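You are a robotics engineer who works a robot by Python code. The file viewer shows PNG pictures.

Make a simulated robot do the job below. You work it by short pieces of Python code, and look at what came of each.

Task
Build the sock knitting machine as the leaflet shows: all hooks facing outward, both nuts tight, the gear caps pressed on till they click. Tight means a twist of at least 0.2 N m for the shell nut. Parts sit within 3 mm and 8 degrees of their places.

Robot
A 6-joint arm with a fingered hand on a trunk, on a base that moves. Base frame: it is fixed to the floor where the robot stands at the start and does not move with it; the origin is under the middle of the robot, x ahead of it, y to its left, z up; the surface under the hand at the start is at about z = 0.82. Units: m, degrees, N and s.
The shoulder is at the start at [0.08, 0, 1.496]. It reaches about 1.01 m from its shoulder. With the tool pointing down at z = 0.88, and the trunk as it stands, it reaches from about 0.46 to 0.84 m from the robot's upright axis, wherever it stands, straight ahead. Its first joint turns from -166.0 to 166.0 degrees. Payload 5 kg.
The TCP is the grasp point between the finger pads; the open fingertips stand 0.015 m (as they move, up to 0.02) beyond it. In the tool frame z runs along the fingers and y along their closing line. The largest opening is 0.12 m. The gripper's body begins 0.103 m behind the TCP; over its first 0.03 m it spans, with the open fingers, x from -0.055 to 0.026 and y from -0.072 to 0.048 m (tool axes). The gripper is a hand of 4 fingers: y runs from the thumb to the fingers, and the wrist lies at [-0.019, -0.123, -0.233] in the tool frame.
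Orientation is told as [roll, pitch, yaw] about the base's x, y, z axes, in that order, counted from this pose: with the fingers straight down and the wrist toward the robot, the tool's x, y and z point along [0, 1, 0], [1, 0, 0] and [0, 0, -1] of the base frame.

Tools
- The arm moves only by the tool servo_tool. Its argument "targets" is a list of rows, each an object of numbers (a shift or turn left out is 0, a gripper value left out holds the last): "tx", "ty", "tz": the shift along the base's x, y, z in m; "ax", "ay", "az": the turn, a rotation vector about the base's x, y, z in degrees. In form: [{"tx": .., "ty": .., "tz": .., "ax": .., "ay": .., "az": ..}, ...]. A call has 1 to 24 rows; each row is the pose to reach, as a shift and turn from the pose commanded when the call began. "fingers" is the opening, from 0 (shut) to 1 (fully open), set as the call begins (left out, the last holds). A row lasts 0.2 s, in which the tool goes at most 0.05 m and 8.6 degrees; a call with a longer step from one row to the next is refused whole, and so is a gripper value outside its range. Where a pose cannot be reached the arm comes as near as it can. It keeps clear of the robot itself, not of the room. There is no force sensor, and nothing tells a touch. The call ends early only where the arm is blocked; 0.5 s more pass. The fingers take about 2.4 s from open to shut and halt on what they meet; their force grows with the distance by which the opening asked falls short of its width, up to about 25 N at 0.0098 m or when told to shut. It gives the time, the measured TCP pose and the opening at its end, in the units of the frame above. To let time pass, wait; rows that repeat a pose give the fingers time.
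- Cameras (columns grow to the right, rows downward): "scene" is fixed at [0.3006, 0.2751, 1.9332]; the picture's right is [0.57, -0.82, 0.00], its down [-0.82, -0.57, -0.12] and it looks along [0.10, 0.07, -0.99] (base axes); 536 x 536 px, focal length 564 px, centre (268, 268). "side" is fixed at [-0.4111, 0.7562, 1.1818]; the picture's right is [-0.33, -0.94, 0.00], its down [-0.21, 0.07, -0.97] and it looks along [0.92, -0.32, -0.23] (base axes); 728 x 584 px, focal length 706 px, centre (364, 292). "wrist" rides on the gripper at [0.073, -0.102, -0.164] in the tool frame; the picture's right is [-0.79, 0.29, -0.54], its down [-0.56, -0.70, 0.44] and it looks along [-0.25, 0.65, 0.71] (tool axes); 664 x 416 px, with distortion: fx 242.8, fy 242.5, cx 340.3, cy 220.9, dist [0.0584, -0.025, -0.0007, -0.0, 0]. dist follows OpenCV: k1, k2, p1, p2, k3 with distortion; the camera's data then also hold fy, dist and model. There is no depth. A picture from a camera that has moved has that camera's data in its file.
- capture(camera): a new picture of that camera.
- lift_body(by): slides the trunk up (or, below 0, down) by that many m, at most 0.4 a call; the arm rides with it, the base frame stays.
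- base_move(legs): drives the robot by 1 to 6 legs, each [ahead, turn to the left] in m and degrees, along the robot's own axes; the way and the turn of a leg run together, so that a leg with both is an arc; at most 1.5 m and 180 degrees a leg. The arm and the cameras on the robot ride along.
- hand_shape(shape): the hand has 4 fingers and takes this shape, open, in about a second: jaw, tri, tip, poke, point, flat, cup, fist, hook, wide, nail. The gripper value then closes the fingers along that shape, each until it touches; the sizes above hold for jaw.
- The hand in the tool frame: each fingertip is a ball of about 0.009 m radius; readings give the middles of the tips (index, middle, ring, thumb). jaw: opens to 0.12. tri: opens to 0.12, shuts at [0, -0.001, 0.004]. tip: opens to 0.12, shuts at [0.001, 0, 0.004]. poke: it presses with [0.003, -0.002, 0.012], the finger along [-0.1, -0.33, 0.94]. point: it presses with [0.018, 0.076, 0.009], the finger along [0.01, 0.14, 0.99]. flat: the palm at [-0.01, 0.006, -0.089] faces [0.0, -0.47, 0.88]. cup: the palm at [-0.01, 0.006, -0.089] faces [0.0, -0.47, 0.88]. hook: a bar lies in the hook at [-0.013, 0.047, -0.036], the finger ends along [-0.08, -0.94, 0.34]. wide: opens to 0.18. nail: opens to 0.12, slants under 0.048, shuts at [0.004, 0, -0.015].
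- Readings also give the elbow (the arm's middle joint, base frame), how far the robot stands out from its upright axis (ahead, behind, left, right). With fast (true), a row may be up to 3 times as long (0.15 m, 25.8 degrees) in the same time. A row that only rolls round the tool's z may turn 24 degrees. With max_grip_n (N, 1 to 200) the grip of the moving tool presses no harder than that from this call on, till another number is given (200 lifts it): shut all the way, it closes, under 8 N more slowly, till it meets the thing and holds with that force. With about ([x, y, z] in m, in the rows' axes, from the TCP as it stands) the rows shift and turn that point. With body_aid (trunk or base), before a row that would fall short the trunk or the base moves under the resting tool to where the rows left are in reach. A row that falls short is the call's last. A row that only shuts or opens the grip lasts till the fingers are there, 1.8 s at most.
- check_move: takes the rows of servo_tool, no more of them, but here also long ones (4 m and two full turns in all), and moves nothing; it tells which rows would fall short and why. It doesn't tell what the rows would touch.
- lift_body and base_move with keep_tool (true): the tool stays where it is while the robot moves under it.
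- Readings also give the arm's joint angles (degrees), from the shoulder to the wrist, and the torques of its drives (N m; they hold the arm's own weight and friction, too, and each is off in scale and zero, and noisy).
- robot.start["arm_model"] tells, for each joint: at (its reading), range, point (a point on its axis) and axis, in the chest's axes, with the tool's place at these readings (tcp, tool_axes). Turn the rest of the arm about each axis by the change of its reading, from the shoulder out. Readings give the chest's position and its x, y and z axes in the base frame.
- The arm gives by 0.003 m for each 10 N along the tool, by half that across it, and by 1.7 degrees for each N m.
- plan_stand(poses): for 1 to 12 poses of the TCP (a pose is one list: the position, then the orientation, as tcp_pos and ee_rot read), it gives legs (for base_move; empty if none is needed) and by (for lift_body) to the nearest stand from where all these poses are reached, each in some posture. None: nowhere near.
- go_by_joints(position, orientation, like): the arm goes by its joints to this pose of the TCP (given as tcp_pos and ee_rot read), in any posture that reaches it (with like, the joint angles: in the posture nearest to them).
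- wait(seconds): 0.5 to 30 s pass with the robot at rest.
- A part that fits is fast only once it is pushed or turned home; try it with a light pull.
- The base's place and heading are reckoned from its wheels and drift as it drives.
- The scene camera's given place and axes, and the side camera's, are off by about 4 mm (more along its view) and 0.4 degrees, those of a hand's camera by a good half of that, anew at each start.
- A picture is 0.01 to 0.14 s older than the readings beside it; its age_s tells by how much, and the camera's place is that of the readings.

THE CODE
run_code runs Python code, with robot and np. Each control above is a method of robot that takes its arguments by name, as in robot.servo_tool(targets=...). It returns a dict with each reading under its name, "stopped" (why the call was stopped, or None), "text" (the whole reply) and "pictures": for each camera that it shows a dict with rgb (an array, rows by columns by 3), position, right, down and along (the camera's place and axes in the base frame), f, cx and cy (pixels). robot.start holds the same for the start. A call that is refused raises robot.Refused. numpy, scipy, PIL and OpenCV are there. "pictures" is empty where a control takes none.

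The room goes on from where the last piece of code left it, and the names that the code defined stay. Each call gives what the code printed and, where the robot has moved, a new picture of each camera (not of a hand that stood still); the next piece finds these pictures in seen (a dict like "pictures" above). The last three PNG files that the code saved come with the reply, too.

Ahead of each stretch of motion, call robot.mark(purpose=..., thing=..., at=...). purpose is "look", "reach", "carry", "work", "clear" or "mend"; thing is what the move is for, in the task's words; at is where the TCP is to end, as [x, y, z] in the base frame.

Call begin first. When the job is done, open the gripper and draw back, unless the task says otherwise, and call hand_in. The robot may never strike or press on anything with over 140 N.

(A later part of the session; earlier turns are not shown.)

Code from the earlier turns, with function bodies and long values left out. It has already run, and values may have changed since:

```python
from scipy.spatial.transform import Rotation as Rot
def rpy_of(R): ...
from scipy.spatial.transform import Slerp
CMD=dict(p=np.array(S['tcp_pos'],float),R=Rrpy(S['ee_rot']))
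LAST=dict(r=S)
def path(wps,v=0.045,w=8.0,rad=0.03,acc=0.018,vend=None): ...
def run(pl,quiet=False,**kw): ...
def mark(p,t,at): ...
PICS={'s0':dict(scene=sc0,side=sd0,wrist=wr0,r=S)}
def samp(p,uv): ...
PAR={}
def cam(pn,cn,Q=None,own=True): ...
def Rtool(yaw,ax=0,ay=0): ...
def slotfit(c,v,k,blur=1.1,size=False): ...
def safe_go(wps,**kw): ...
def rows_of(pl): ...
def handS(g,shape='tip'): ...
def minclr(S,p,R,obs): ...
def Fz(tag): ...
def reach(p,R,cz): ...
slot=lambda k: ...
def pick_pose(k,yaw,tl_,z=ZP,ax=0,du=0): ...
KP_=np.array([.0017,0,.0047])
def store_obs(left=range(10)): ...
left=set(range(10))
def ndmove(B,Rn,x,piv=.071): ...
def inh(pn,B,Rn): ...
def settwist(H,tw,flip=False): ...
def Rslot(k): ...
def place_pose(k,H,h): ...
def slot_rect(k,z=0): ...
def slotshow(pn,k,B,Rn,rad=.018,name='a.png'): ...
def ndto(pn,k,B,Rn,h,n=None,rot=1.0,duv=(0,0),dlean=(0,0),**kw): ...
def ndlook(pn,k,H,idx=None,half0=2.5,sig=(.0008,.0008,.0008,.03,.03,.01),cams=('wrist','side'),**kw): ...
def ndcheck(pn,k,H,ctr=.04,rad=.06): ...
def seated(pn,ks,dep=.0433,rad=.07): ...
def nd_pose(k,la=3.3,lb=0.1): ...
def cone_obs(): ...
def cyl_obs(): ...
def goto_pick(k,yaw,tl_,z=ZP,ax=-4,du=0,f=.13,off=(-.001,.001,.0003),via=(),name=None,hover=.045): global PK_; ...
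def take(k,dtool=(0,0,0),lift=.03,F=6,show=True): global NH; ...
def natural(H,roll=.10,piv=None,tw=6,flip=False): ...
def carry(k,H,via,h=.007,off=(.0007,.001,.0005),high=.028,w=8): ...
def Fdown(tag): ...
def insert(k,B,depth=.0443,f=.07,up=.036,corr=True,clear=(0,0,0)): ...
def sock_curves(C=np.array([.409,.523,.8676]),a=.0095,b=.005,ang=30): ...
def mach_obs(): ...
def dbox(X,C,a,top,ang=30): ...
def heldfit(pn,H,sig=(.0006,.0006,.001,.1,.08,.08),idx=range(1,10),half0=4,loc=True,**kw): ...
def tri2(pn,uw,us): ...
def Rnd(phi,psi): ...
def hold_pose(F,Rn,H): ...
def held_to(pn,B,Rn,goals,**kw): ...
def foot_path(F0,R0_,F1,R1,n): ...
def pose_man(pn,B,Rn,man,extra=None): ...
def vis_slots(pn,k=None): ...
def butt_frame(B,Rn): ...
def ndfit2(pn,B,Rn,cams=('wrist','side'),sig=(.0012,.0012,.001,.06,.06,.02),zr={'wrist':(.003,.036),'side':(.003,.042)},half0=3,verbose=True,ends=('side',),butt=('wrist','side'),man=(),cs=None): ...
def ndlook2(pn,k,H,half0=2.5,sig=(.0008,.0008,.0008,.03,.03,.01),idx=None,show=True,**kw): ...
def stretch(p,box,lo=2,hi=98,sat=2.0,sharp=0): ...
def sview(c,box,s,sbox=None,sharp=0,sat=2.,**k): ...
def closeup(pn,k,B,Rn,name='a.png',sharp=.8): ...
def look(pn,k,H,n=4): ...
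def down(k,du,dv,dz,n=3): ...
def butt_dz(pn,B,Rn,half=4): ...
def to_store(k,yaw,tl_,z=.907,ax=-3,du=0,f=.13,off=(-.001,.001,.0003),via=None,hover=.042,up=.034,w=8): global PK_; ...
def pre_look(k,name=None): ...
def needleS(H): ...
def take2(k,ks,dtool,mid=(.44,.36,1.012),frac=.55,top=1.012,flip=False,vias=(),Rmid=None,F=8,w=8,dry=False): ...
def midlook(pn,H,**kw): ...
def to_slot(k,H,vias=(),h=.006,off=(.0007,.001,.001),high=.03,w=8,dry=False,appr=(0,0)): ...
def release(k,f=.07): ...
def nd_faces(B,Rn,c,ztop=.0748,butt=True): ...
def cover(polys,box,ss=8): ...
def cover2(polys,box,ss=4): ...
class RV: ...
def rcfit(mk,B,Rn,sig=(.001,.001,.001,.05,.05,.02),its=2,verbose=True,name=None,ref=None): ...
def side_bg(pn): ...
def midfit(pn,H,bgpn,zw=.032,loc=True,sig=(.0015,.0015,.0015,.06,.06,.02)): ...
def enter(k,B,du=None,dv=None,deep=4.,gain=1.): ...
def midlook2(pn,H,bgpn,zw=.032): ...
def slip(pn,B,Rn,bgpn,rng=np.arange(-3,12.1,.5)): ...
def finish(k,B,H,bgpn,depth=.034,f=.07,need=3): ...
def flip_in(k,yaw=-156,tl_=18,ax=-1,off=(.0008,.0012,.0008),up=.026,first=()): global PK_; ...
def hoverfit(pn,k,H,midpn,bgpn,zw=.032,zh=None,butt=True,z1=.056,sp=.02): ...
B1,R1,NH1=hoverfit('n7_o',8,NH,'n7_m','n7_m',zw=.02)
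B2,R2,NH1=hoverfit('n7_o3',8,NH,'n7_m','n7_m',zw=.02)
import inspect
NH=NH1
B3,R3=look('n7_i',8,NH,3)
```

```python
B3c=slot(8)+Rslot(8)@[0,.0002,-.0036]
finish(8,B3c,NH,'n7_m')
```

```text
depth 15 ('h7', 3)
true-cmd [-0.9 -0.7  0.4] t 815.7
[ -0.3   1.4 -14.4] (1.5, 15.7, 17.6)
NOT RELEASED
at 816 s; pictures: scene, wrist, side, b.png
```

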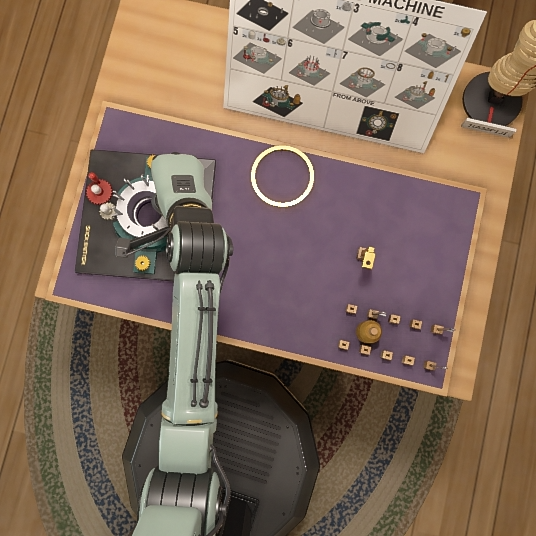

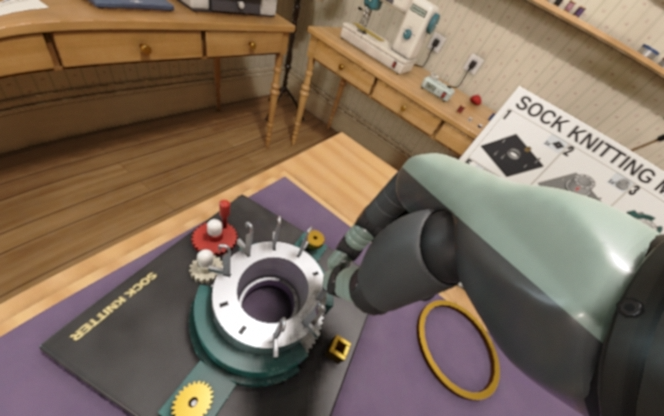

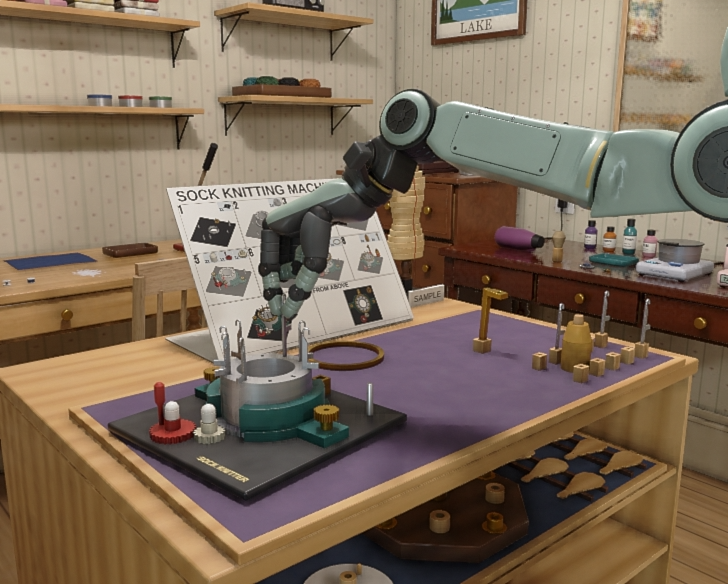

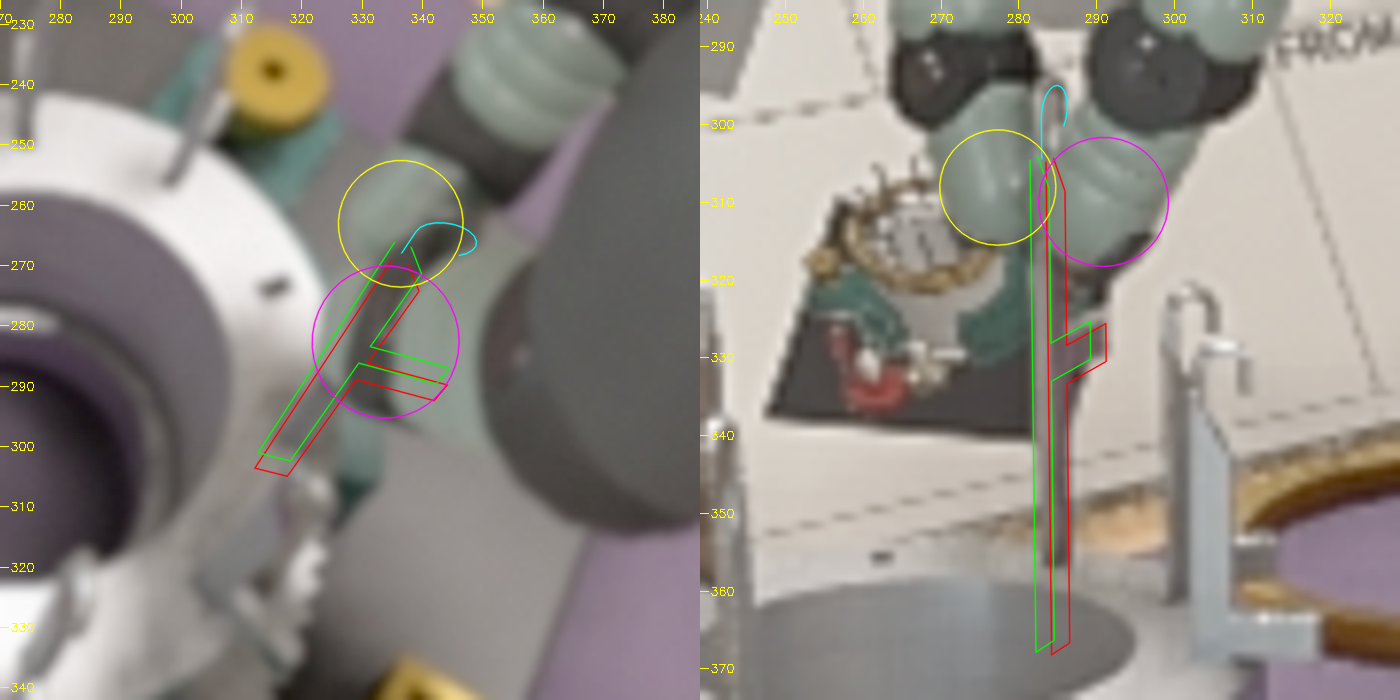

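```python
release(8)
```

```text
at 817 s; pictures: scene, wrist, side, a.png
```

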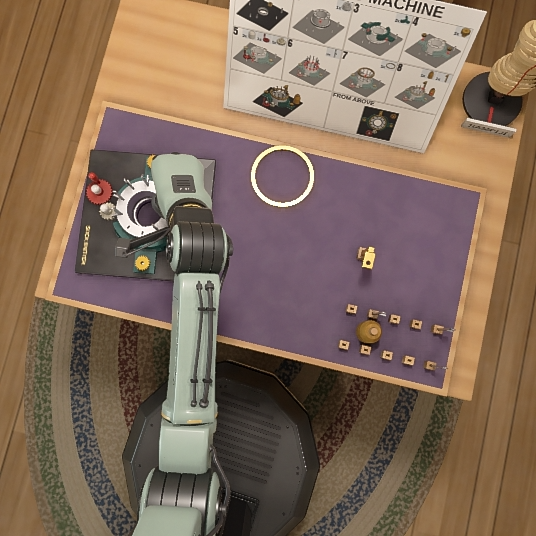

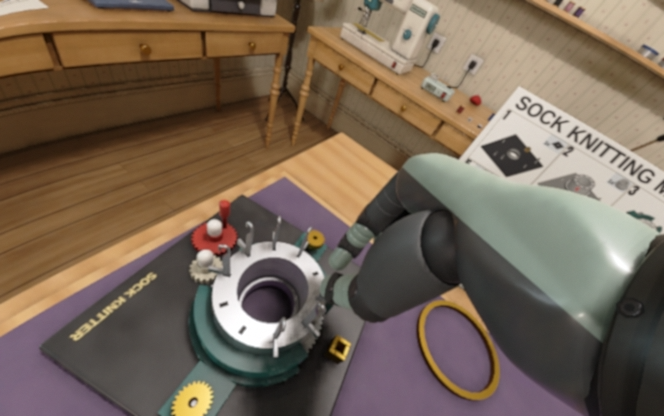

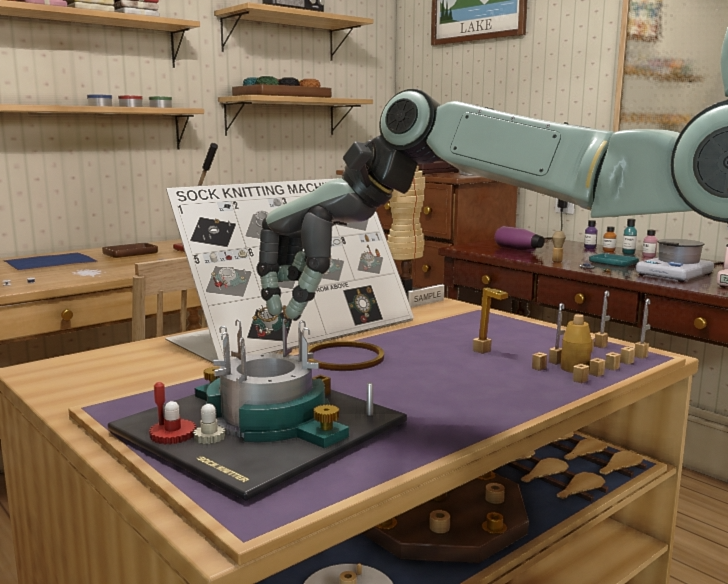

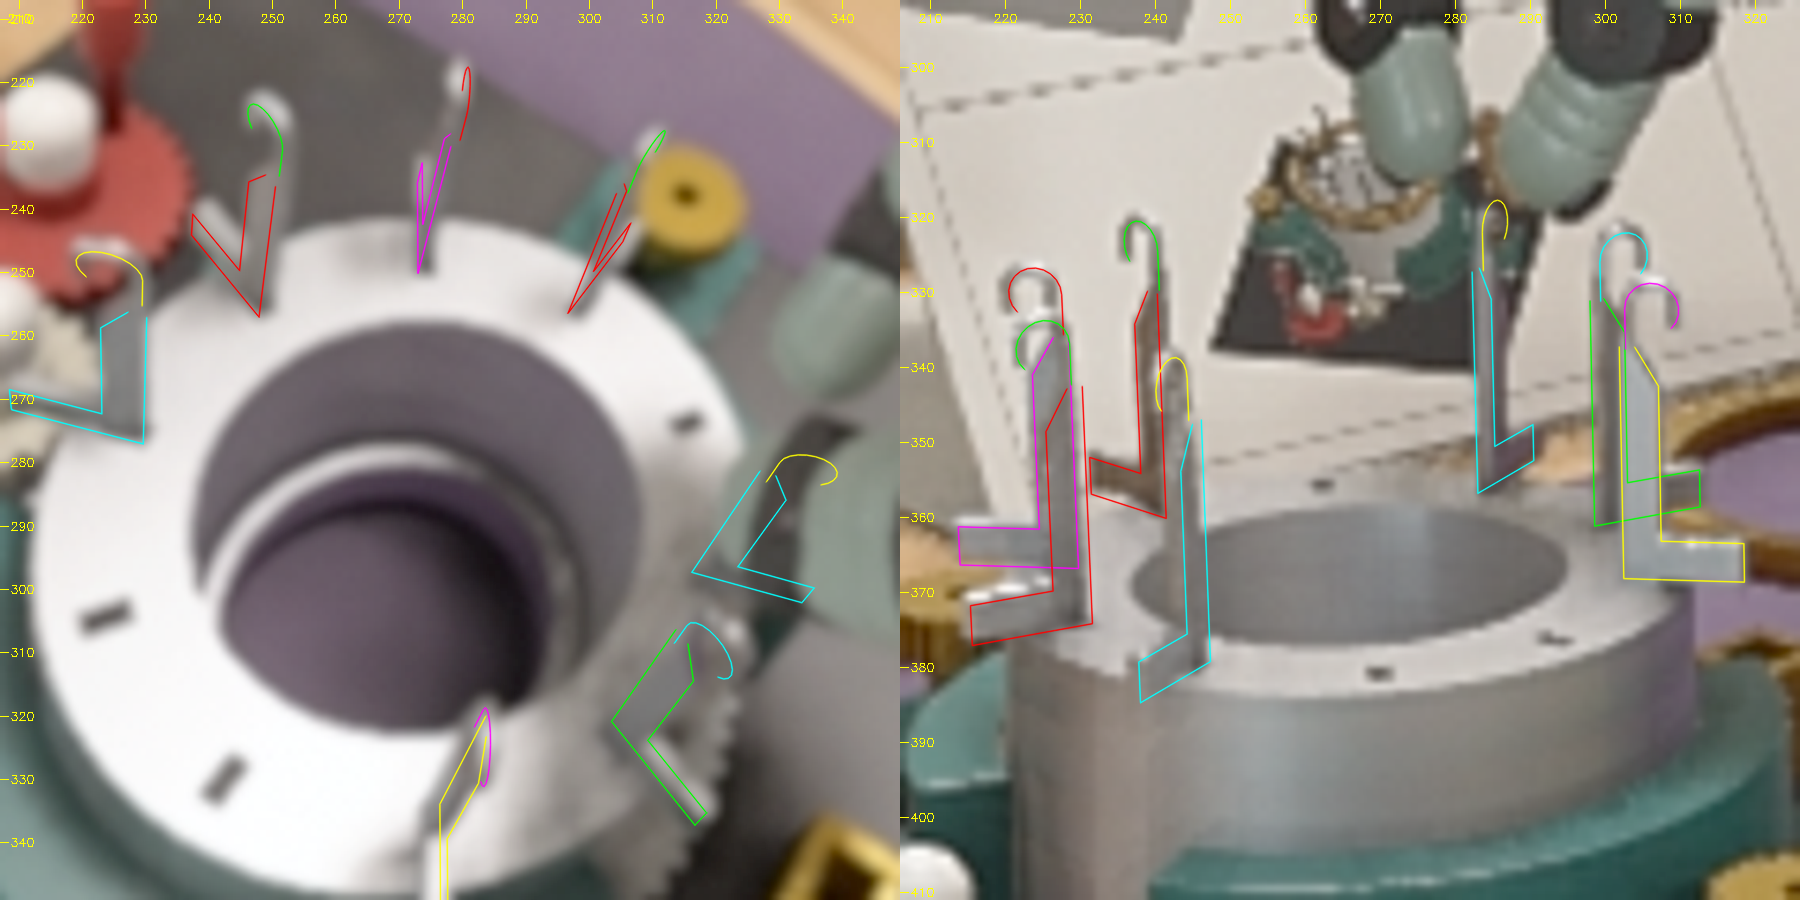

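```python
print(CMD['p'],rpy_of(CMD['R']),LAST['r']['chest'] if 'chest' in LAST['r'] else list(LAST['r'].keys()))
wps,tg=to_store(9,17,26,z=.907,via=[(np.array([.44,.30,1.0]),Rtool(28,-3,20))],up=.026,off=(0,.002,.001))
pl=path(wps,rad=.03,w=8)
for p_,R_ in pl: print(np.round(p_,3),np.round(rpy_of(R_)),np.round(reach(p_,R_,1.558)[::2],2))
print(robot.check_move(targets=rows_of(pl[-24:]))['text'][:400])
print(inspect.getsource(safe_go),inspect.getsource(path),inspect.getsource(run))
```

```text
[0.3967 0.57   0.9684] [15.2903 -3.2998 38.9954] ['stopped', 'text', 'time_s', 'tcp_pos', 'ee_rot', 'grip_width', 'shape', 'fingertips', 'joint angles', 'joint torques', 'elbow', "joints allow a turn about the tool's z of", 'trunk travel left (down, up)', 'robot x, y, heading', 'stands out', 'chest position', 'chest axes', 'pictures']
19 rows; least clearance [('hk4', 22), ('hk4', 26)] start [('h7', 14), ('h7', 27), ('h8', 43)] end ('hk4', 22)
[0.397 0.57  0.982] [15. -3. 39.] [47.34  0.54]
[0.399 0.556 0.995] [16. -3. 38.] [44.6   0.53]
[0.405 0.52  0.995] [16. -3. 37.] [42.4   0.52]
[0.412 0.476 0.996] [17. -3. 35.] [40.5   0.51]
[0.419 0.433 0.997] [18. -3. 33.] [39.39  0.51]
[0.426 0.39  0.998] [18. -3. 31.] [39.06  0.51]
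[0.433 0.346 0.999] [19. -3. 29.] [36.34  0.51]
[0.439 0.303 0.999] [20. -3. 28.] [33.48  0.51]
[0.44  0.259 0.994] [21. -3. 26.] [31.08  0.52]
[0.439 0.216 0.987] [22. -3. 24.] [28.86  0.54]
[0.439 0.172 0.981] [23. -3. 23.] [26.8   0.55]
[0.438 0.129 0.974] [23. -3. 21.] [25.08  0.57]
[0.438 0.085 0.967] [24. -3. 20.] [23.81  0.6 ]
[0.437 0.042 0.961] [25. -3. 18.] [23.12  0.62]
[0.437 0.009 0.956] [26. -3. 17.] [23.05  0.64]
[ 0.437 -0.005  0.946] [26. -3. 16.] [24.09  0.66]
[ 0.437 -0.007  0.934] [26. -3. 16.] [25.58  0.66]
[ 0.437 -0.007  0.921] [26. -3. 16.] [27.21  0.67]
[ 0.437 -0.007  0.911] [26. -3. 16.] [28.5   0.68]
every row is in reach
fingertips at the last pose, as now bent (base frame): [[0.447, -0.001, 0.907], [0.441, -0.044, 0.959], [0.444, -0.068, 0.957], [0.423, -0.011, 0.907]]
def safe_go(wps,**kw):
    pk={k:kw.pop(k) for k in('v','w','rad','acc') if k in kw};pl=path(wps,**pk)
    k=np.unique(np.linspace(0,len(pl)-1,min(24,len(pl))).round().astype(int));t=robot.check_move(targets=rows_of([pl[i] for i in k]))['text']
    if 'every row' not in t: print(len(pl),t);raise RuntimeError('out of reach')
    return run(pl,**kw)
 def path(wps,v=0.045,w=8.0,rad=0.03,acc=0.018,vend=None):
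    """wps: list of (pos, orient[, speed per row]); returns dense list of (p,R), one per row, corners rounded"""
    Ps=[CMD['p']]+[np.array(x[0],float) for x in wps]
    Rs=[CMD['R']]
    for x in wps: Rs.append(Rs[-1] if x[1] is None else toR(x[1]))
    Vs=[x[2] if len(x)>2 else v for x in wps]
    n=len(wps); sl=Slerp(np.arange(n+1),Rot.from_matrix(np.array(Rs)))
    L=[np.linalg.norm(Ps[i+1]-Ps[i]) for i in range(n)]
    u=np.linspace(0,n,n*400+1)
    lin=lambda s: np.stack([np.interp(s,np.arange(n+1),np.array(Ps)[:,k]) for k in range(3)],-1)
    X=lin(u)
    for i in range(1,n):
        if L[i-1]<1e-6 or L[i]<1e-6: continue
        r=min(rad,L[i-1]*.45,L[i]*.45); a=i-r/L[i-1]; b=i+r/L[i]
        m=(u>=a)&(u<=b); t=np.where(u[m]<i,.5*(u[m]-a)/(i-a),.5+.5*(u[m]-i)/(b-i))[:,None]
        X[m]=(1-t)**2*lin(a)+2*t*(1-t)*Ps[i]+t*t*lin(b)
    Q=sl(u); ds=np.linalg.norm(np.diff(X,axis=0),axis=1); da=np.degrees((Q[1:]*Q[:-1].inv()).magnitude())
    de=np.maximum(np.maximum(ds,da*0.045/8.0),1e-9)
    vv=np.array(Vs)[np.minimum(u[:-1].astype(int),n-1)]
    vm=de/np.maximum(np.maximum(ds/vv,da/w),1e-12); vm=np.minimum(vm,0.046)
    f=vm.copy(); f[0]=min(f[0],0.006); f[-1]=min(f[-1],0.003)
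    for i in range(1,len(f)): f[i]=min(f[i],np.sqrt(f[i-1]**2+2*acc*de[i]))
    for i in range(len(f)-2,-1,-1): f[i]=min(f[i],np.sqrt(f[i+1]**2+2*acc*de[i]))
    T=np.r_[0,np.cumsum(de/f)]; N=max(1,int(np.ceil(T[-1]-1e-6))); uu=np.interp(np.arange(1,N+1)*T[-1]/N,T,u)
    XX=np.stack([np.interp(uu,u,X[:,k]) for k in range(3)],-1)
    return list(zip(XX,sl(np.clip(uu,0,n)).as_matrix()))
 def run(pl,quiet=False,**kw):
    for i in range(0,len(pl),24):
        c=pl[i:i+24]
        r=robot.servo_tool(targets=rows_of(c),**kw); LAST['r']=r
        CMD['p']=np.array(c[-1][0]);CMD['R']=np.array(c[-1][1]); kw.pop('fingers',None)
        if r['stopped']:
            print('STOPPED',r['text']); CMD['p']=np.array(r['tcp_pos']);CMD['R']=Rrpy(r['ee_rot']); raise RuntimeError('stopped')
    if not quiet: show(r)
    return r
at 817 s; pictures: scene, wrist, side
```

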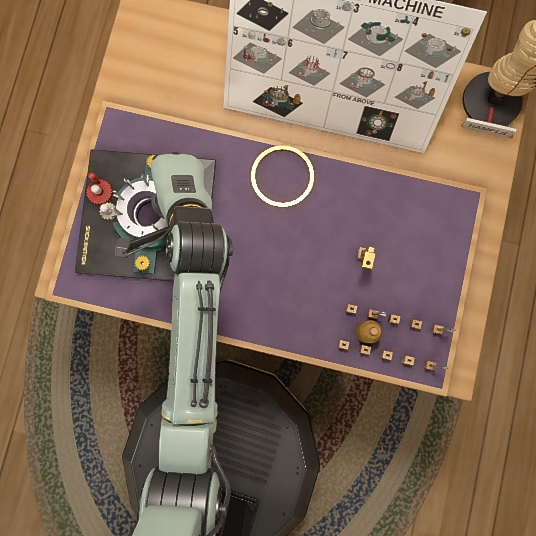

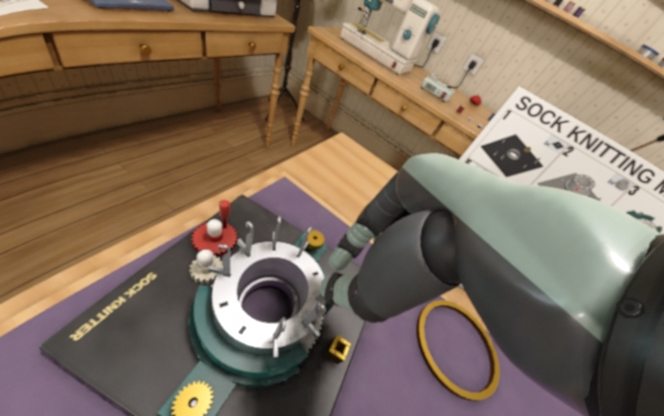

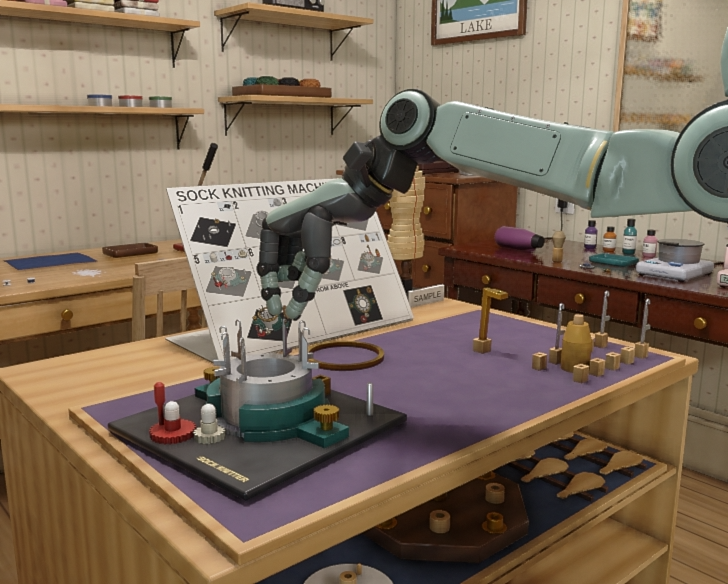

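```python
mark('reach','needle',tg);safe_go(wps,rad=.03,fingers=.13,max_grip_n=20);pre_look(9)
```

```text
t 821.5 tcp [0.4367, -0.0078, 0.9108] [26.1, -2.8, 16.3] err mm [ 0.1 -0.8 -0.6] deg [ 0.05  0.12 -0.03] w 0.0165 stop None
   q [64.4, 19.8, 0.0, 62.8, 46.7, -86.5, -59.7] tq [-0.25, 18.59, 0.62, 9.55, 1.57, -0.3, 0.22] chest [-0.0791, 0.1854, 1.5571]
tips in needle frame [[-1.0, 14.2, 76.4], [-0.9, -19.3, 75.6]]
at 822 s; pictures: scene, wrist, side, a.png
```

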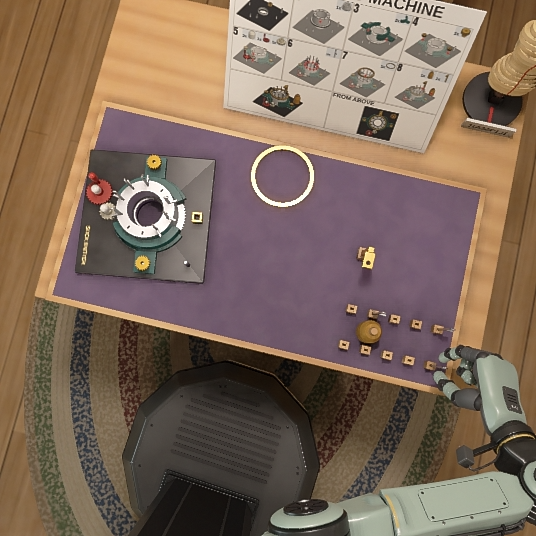

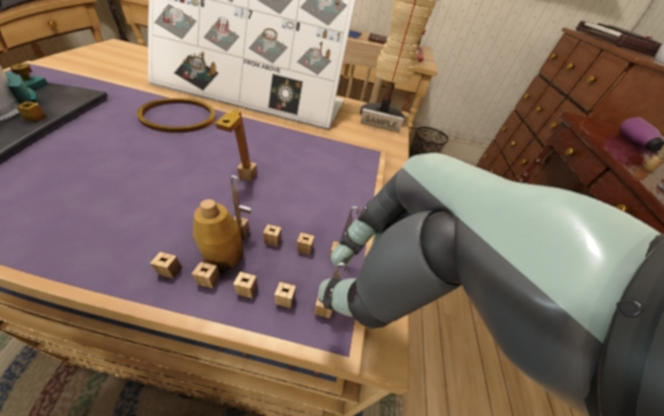

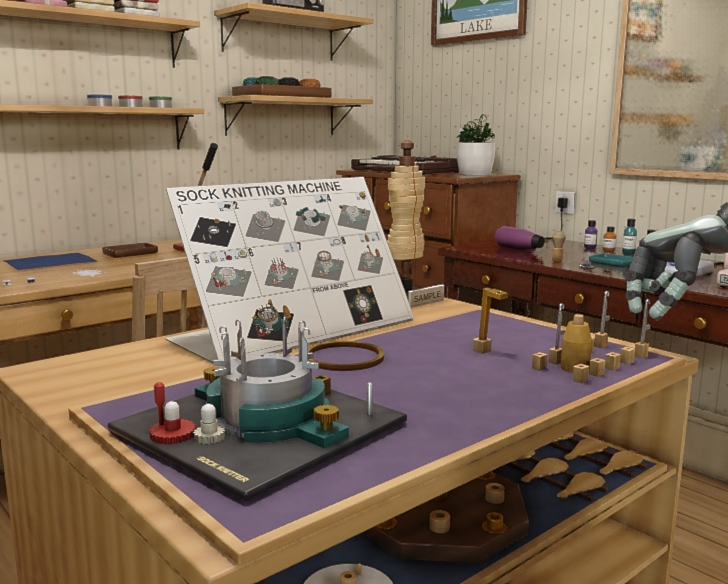

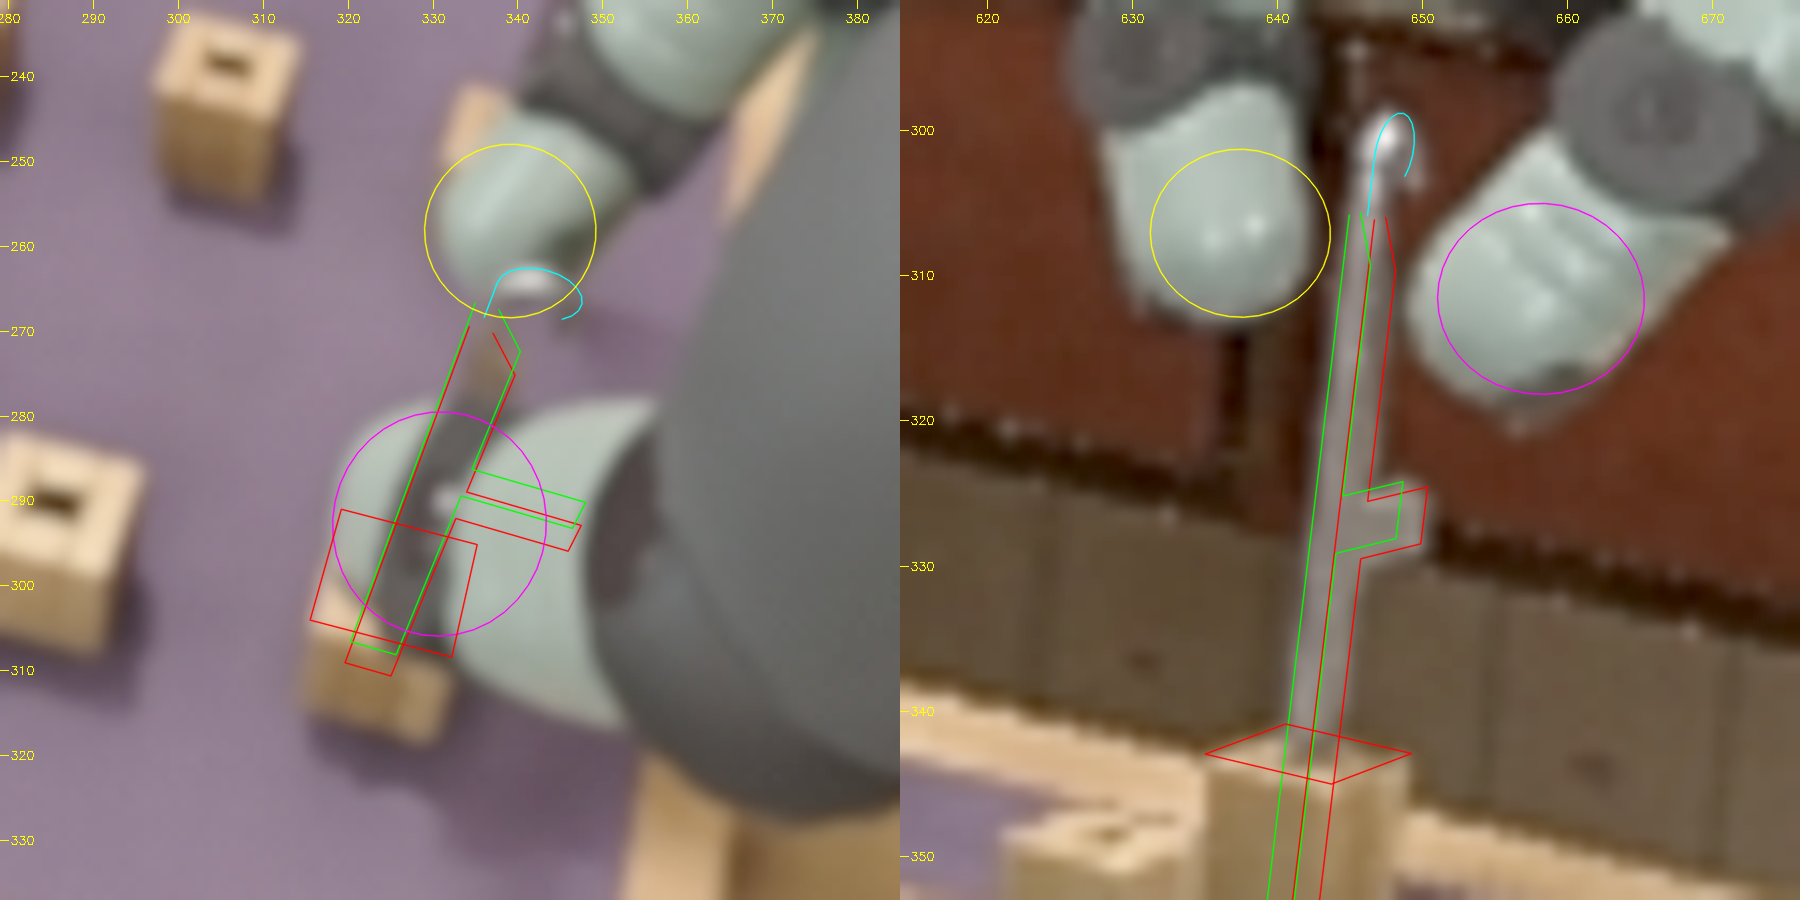

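```python
B,Rn=nd_pose(9);dt=CMD['R'].T@(Rn@[.9,1.3,-1.3]);print(dt)
H0=take2(9,5,dt,mid=(.43,.40,1.0),frac=.65,vias=[(CMD['p']+[.004,.008,.075],CMD['R'],.03),(np.array([.44,.26,1.003]),Rtool(-12,-3,26))],dry=True)
pp,Rp=place_pose(5,H0,.007);print(pp,rpy_of(Rp))
for dz in(-.04,0,.02,.04): print(dz,np.round(reach(pp+[0,0,dz],Rp,1.558)[0],1),np.round(reach(pp+[0,0,dz],Rp,1.558)[1]))
```

```text
[-1.2483  1.3002  0.9701]
16 rows [('hk1', 10), ('blk8', 27), ('n1', 27)] place rpy [ 23.  -3. -68.] [0.2  0.59]
[0.3197 0.5774 0.99  ] [ 22.7419  -2.8672 -67.5766]
-0.04 8.4 [ -52.   14.    0.   78.  -44. -107.  136.]
0 3.6 [ -52.   14.    0.   85.  -45. -111.  131.]
0.02 1.3 [ -52.   15.    0.   88.  -46. -114.  129.]
0.04 -0.9 [ -52.   15.    0.   91.  -47. -116.  126.]
at 822 s; pictures: scene, wrist, side
```

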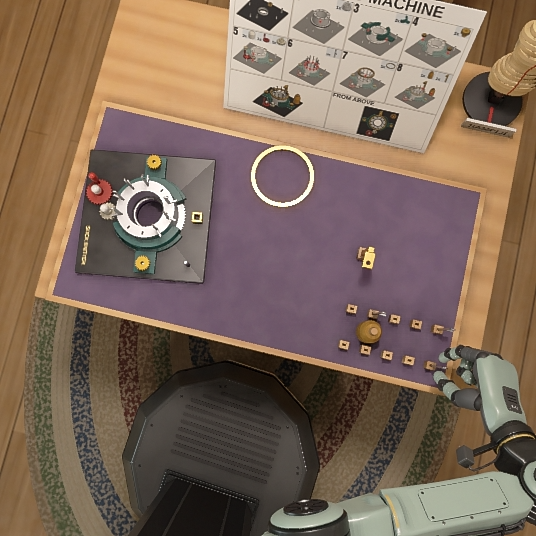

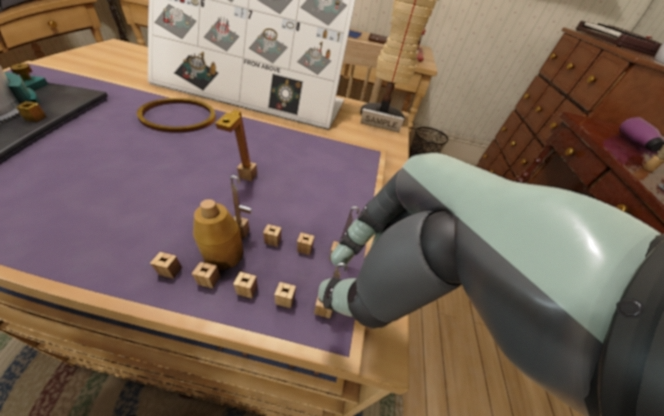

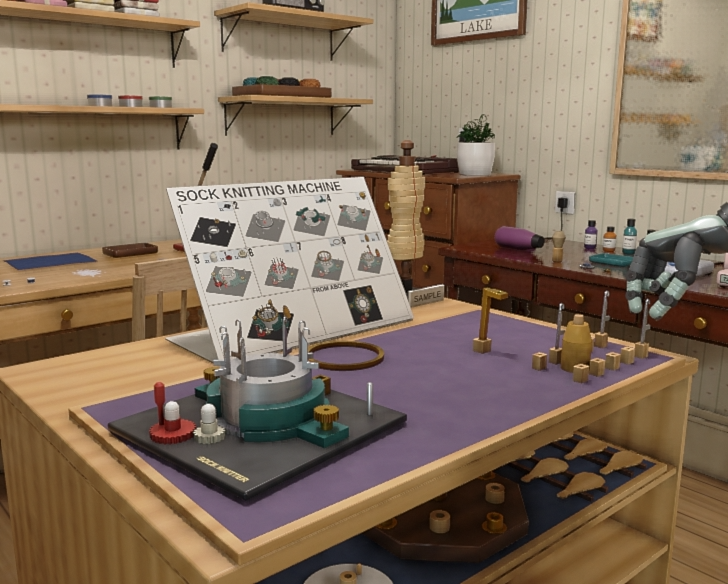

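```python
print(LAST['r']['trunk travel left (down, up)'])
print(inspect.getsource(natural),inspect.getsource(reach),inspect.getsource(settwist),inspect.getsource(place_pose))
for cz in(1.558,1.58,1.6,1.62): print(cz,[np.round(reach(pp+[0,0,dz],Rp,cz)[::2],2).tolist() for dz in(0,.02)])
print(np.array(robot.start['arm_model'][5]['range']) if isinstance(robot.start['arm_model'],list) else robot.start['arm_model'])
```

```text
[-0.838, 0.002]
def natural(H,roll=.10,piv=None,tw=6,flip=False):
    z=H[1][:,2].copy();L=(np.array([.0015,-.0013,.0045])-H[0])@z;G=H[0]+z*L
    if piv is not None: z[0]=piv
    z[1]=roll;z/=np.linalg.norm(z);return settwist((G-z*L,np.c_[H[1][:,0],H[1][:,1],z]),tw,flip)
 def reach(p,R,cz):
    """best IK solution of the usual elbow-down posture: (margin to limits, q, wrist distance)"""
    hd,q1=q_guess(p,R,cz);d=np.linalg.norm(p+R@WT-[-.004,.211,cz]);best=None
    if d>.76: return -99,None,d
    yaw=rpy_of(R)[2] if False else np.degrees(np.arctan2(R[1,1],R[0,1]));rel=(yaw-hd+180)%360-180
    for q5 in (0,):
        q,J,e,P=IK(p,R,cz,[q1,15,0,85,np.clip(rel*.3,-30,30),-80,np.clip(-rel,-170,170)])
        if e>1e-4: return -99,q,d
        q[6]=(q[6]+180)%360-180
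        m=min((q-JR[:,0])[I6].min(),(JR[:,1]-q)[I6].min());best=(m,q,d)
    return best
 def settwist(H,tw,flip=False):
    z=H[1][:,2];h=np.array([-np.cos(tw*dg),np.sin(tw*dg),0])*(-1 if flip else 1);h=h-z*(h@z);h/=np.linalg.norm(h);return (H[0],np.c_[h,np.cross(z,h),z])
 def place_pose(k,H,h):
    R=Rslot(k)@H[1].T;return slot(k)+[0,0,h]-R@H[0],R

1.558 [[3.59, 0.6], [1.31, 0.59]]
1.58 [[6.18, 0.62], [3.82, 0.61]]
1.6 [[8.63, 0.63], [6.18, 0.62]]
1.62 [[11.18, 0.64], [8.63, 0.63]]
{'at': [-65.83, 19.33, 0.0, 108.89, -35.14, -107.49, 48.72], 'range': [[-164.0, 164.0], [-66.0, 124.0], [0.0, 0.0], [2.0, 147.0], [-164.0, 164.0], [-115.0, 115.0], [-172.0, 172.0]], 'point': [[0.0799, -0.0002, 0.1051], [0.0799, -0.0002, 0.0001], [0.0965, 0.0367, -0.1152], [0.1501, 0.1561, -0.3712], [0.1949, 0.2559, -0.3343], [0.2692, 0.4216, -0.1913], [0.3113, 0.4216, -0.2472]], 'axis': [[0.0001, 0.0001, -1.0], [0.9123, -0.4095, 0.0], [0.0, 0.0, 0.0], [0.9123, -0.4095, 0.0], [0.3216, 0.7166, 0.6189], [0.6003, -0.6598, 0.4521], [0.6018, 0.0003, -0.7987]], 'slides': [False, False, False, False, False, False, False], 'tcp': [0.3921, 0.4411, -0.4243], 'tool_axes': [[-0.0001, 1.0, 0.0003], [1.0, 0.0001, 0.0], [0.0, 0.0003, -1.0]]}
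at 822 s; pictures: none, as the robot has not moved
```

```python
B,Rn=nd_pose(9)
for tl_,ax_,yw in[(26,-3,17),(29,-3,17),(32,-3,17),(29,0,17),(29,-6,17)]:
    p,R=pick_pose(9,yw,tl_,.907,ax_,0);H=natural(((B-p)@R,R.T@Rn),roll=.05,tw=8);pp,Rp=place_pose(5,H,.007)
    ob=cyl_obs();ob.pop('cyl')
    print(tl_,ax_,np.round(rpy_of(Rp),1),[round(reach(pp+[0,0,dz],Rp,1.558)[0],1) for dz in(0,.02)],[minclr(handS(19+.07*120+2),pp+[0,0,-d],Rp,{**ob,**mach_obs()}) for d in(.0,.022,.03,.04)],minclr(handS(35),p,R,store_obs(left-{9})),minclr(handS(35),p,R,{n:v for n,v in store_obs({9}).items() if n in('n9','hk9')}))
```

```text
26 -3 [ 22.7  -2.9 -69.7] [np.float64(2.4), np.float64(0.1)] [('h6', 25), ('h6', 7), ('h6', 4), ('h6', 2)] ('hk4', 22) ('n9', 5)
29 -3 [ 25.7  -2.9 -70.1] [np.float64(3.7), np.float64(1.4)] [('h6', 26), ('h6', 7), ('h6', 4), ('h6', 3)] ('hk4', 23) ('n9', 5)
32 -3 [ 28.7  -2.9 -70.5] [np.float64(4.8), np.float64(2.7)] [('h6', 26), ('h6', 7), ('h6', 4), ('h6', 3)] ('hk4', 23) ('n9', 5)
29 0 [ 25.7  -2.9 -70.1] [np.float64(3.7), np.float64(1.4)] [('h6', 26), ('h6', 7), ('h6', 4), ('h6', 3)] ('hk4', 20) ('n9', 5)
29 -6 [ 25.8  -2.9 -70.1] [np.float64(3.7), np.float64(1.4)] [('h6', 26), ('h6', 7), ('h6', 4), ('h6', 3)] ('hk4', 25) ('n9', 5)
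at 822 s; pictures: none, as the robot has not moved
```

```python
B,Rn=nd_pose(9);G=CMD['p']+CMD['R']@KP_+Rn@[.0009,.0013,-.0013];R=Rtool(17,-3,29);p=G-R@KP_
PK_=(9,)+pick_pose(9,17,29,.907,-3,0)
mark('reach','needle',p);run([(p,R)],quiet=True)
H0=take2(9,5,(0,0,0),mid=(.42,.39,.998),frac=.68,vias=[(CMD['p']+[.004,.008,.085],CMD['R'],.03),(np.array([.44,.24,1.004]),Rtool(-12,-3,28))])
NH=midlook2('n8_m',H0,'n9_pre',zw=.015)
print(np.round(NH[0]*1e3,1),np.round(H0[0]*1e3,1),np.round(NH[1][:,2],3),np.round(H0[1][:,2],3))
```

```text
16 rows [('hk1', 15), ('n1', 20), ('blk8', 27)] place rpy [ 26.  -3. -68.] [1.58 0.59]
t 823.5 gap 18.1 w 0.0014 [[1.8, 8.3, 5.7], [-0.6, -9.4, 2.8]]
t 827.7 tcp [0.4197, 0.3874, 0.9962] [26.7, -2.1, -41.0] err mm [-0.3 -2.6 -1.8] deg [ 0.11  0.2  -0.03] w 0.0003 stop None
   q [-17.6, -11.3, 0.0, 114.6, -33.6, -70.8, 86.5] tq [0.07, 7.97, 1.15, 10.83, -1.04, 1.03, 0.1] chest [-0.0777, 0.1863, 1.5586]
rc [ 0.9  1.6 -0.1] [-1.3  0.8 -0.4] foot moved [-0.09  0.02 -0.04] sd [0.08 0.21 0.37] rms [1.0, 11.4]
in hand: foot [-30.5  -1.5  72.3] axis [ 0.424  0.047 -0.904] hook [-0.9    0.13  -0.416]
[-30.5  -1.5  72.3] [-30.4  -3.7  71.3] [ 0.424  0.047 -0.904] [ 0.434  0.05  -0.9  ]
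at 828 s; pictures: scene, wrist, side, b.png, a.png
```

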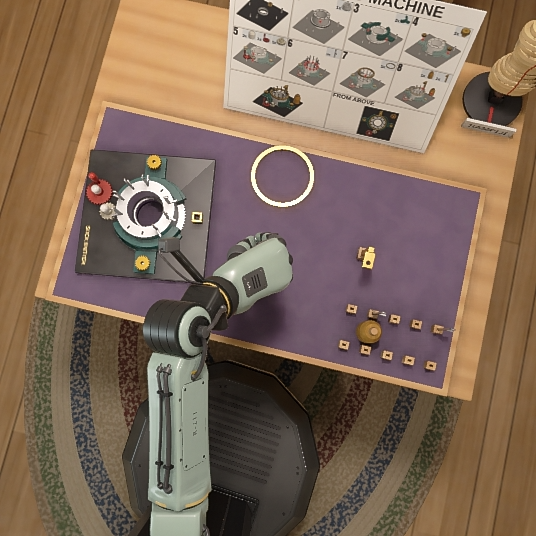

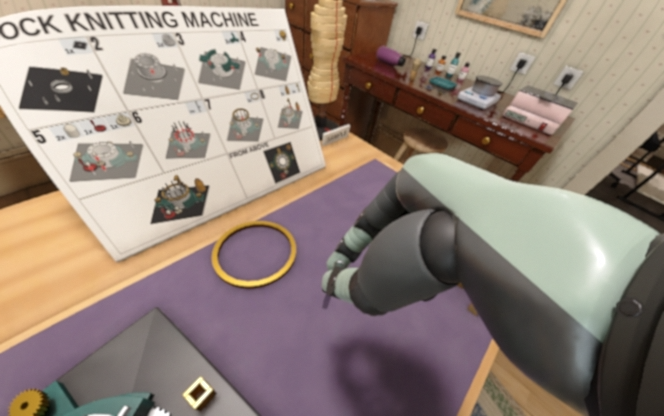

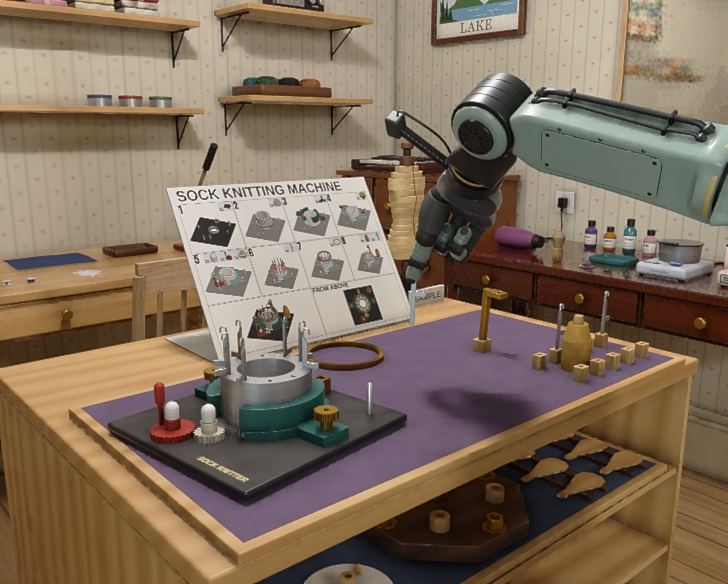

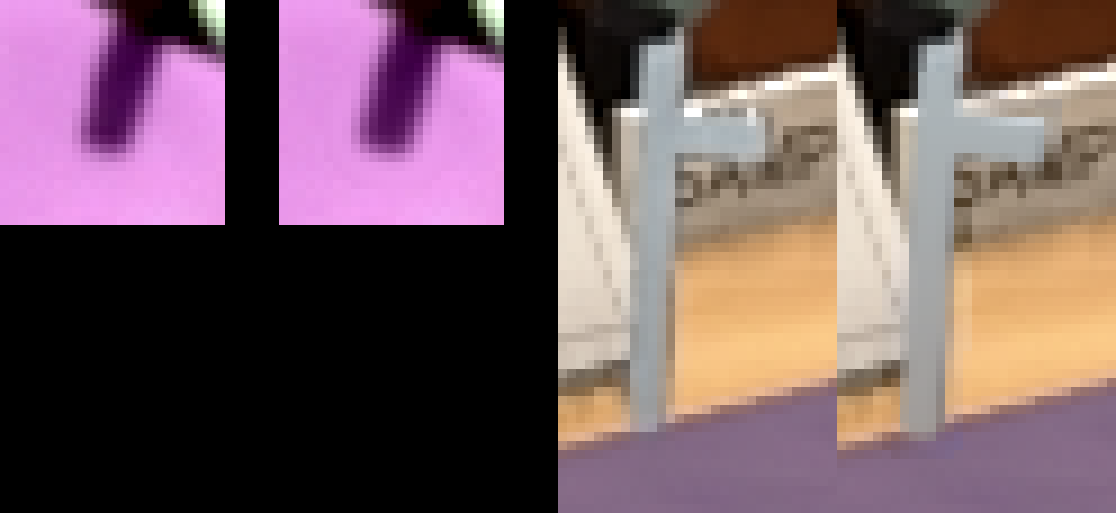

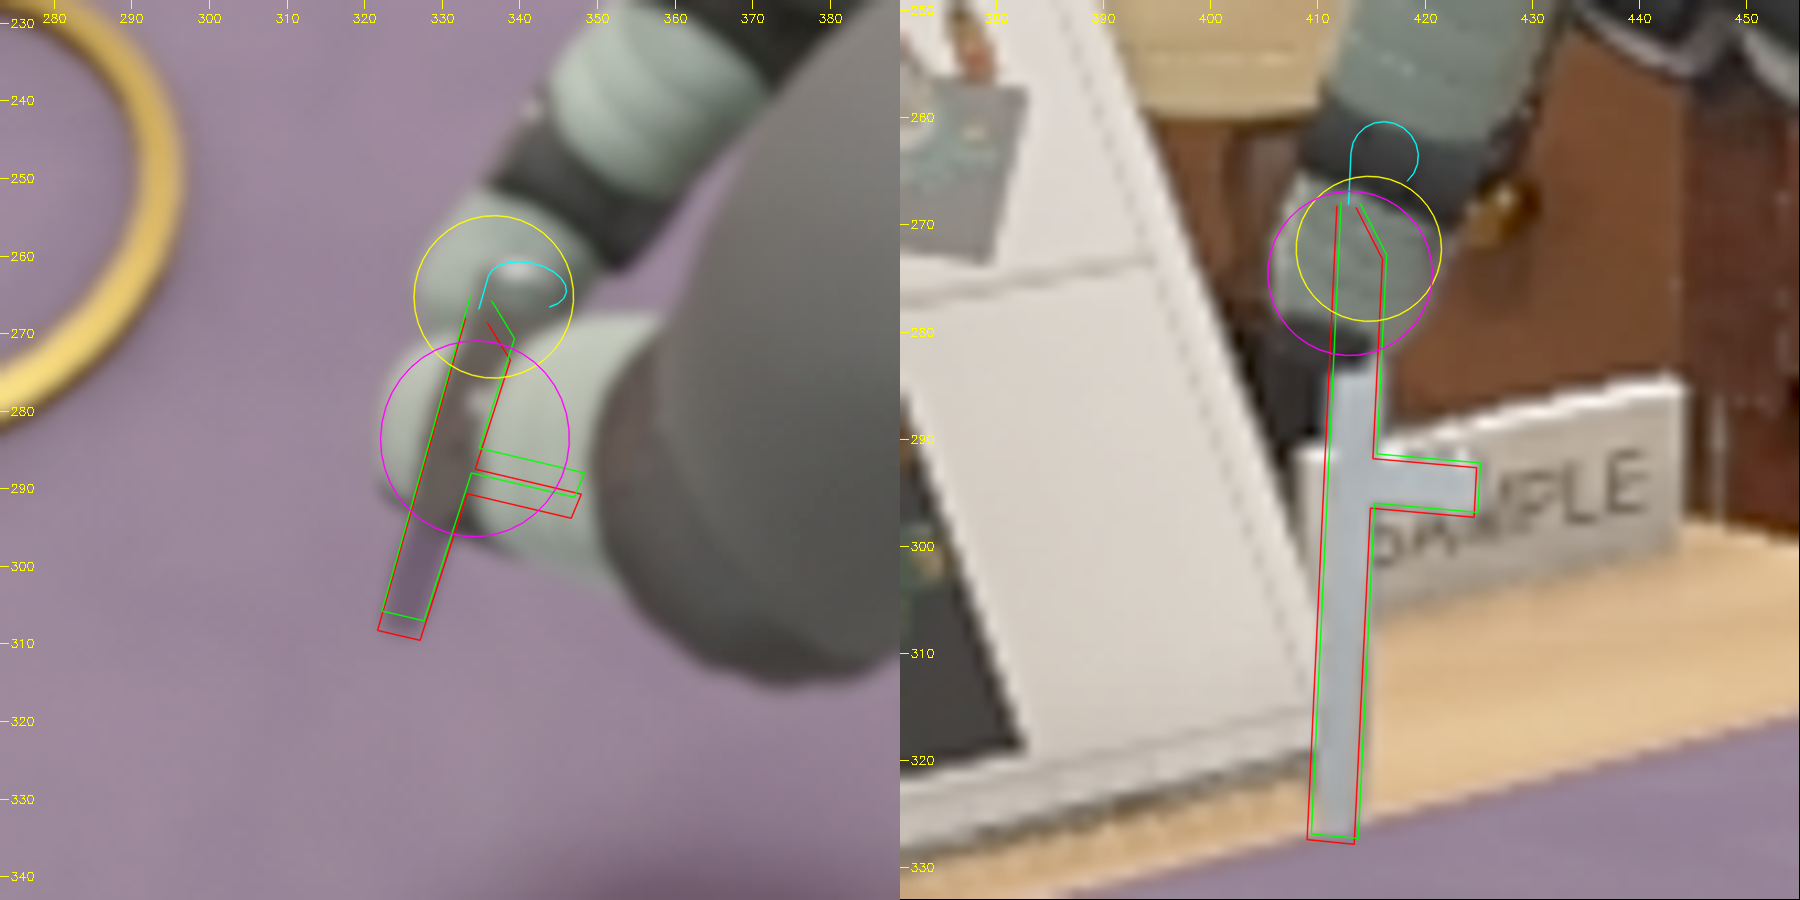

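```python
NH=settwist(NH,7.5)
p,R=place_pose(5,NH,.006);tg=p+np.array([.0007,.001,.001]);sl=Slerp([0,1],Rot.from_matrix([CMD['R'],R]))
vi=[((.325,.505,.99),.5)]
wps=[(np.array(v[0]),sl(v[1]).as_matrix()) for v in vi]+[(tg+[-.008,-.016,.003],sl(.85).as_matrix()),(tg,R,.012)];pl=path(wps,rad=.02)
ob={**cyl_obs(),**mach_obs()};ob.pop('cyl')
for p_,R_ in pl: print(np.round(p_,3),np.round(rpy_of(R_)),round(reach(p_,R_,1.558)[0],1),minclr(needleS(NH),p_,R_,ob),minclr(handS(19),p_,R_,ob),round((p_+R_@NH[0])[2],4))
print(robot.check_move(targets=rows_of(pl[-24:]))['text'][:300])
```

```text
[0.411 0.401 0.997] [ 27.  -2. -42.] 32.7 ('sock', 117) ('h7', 139) 0.919
[0.391 0.425 0.996] [ 26.  -2. -45.] 34.0 ('pin', 92) ('h7', 112) 0.9173
[0.363 0.459 0.993] [ 26.  -2. -49.] 26.3 ('pin', 54) ('h7', 80) 0.9149
[0.335 0.493 0.991] [ 26.  -2. -54.] 18.0 ('pin', 31) ('h6', 51) 0.9125
[0.319 0.533 0.992] [ 26.  -2. -60.] 10.1 ('h6', 24) ('h6', 33) 0.9133
[0.313 0.561 0.993] [ 25.  -3. -65.] 5.8 ('h6', 19) ('h6', 31) 0.9149
[0.316 0.573 0.992] [ 25.  -3. -67.] 4.4 ('s6', 21) ('h6', 29) 0.9137
[0.32  0.58  0.991] [ 25.  -3. -69.] 3.8 ('s6', 23) ('h6', 29) 0.9123
every row is in reach
fingertips at the last pose, as now bent (base frame): [[0.327, 0.573, 0.987], [0.281, 0.571, 1.048], [0.258, 0.564, 1.046], [0.318, 0.588, 0.987]]
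at 828 s; pictures: scene, wrist, side
```

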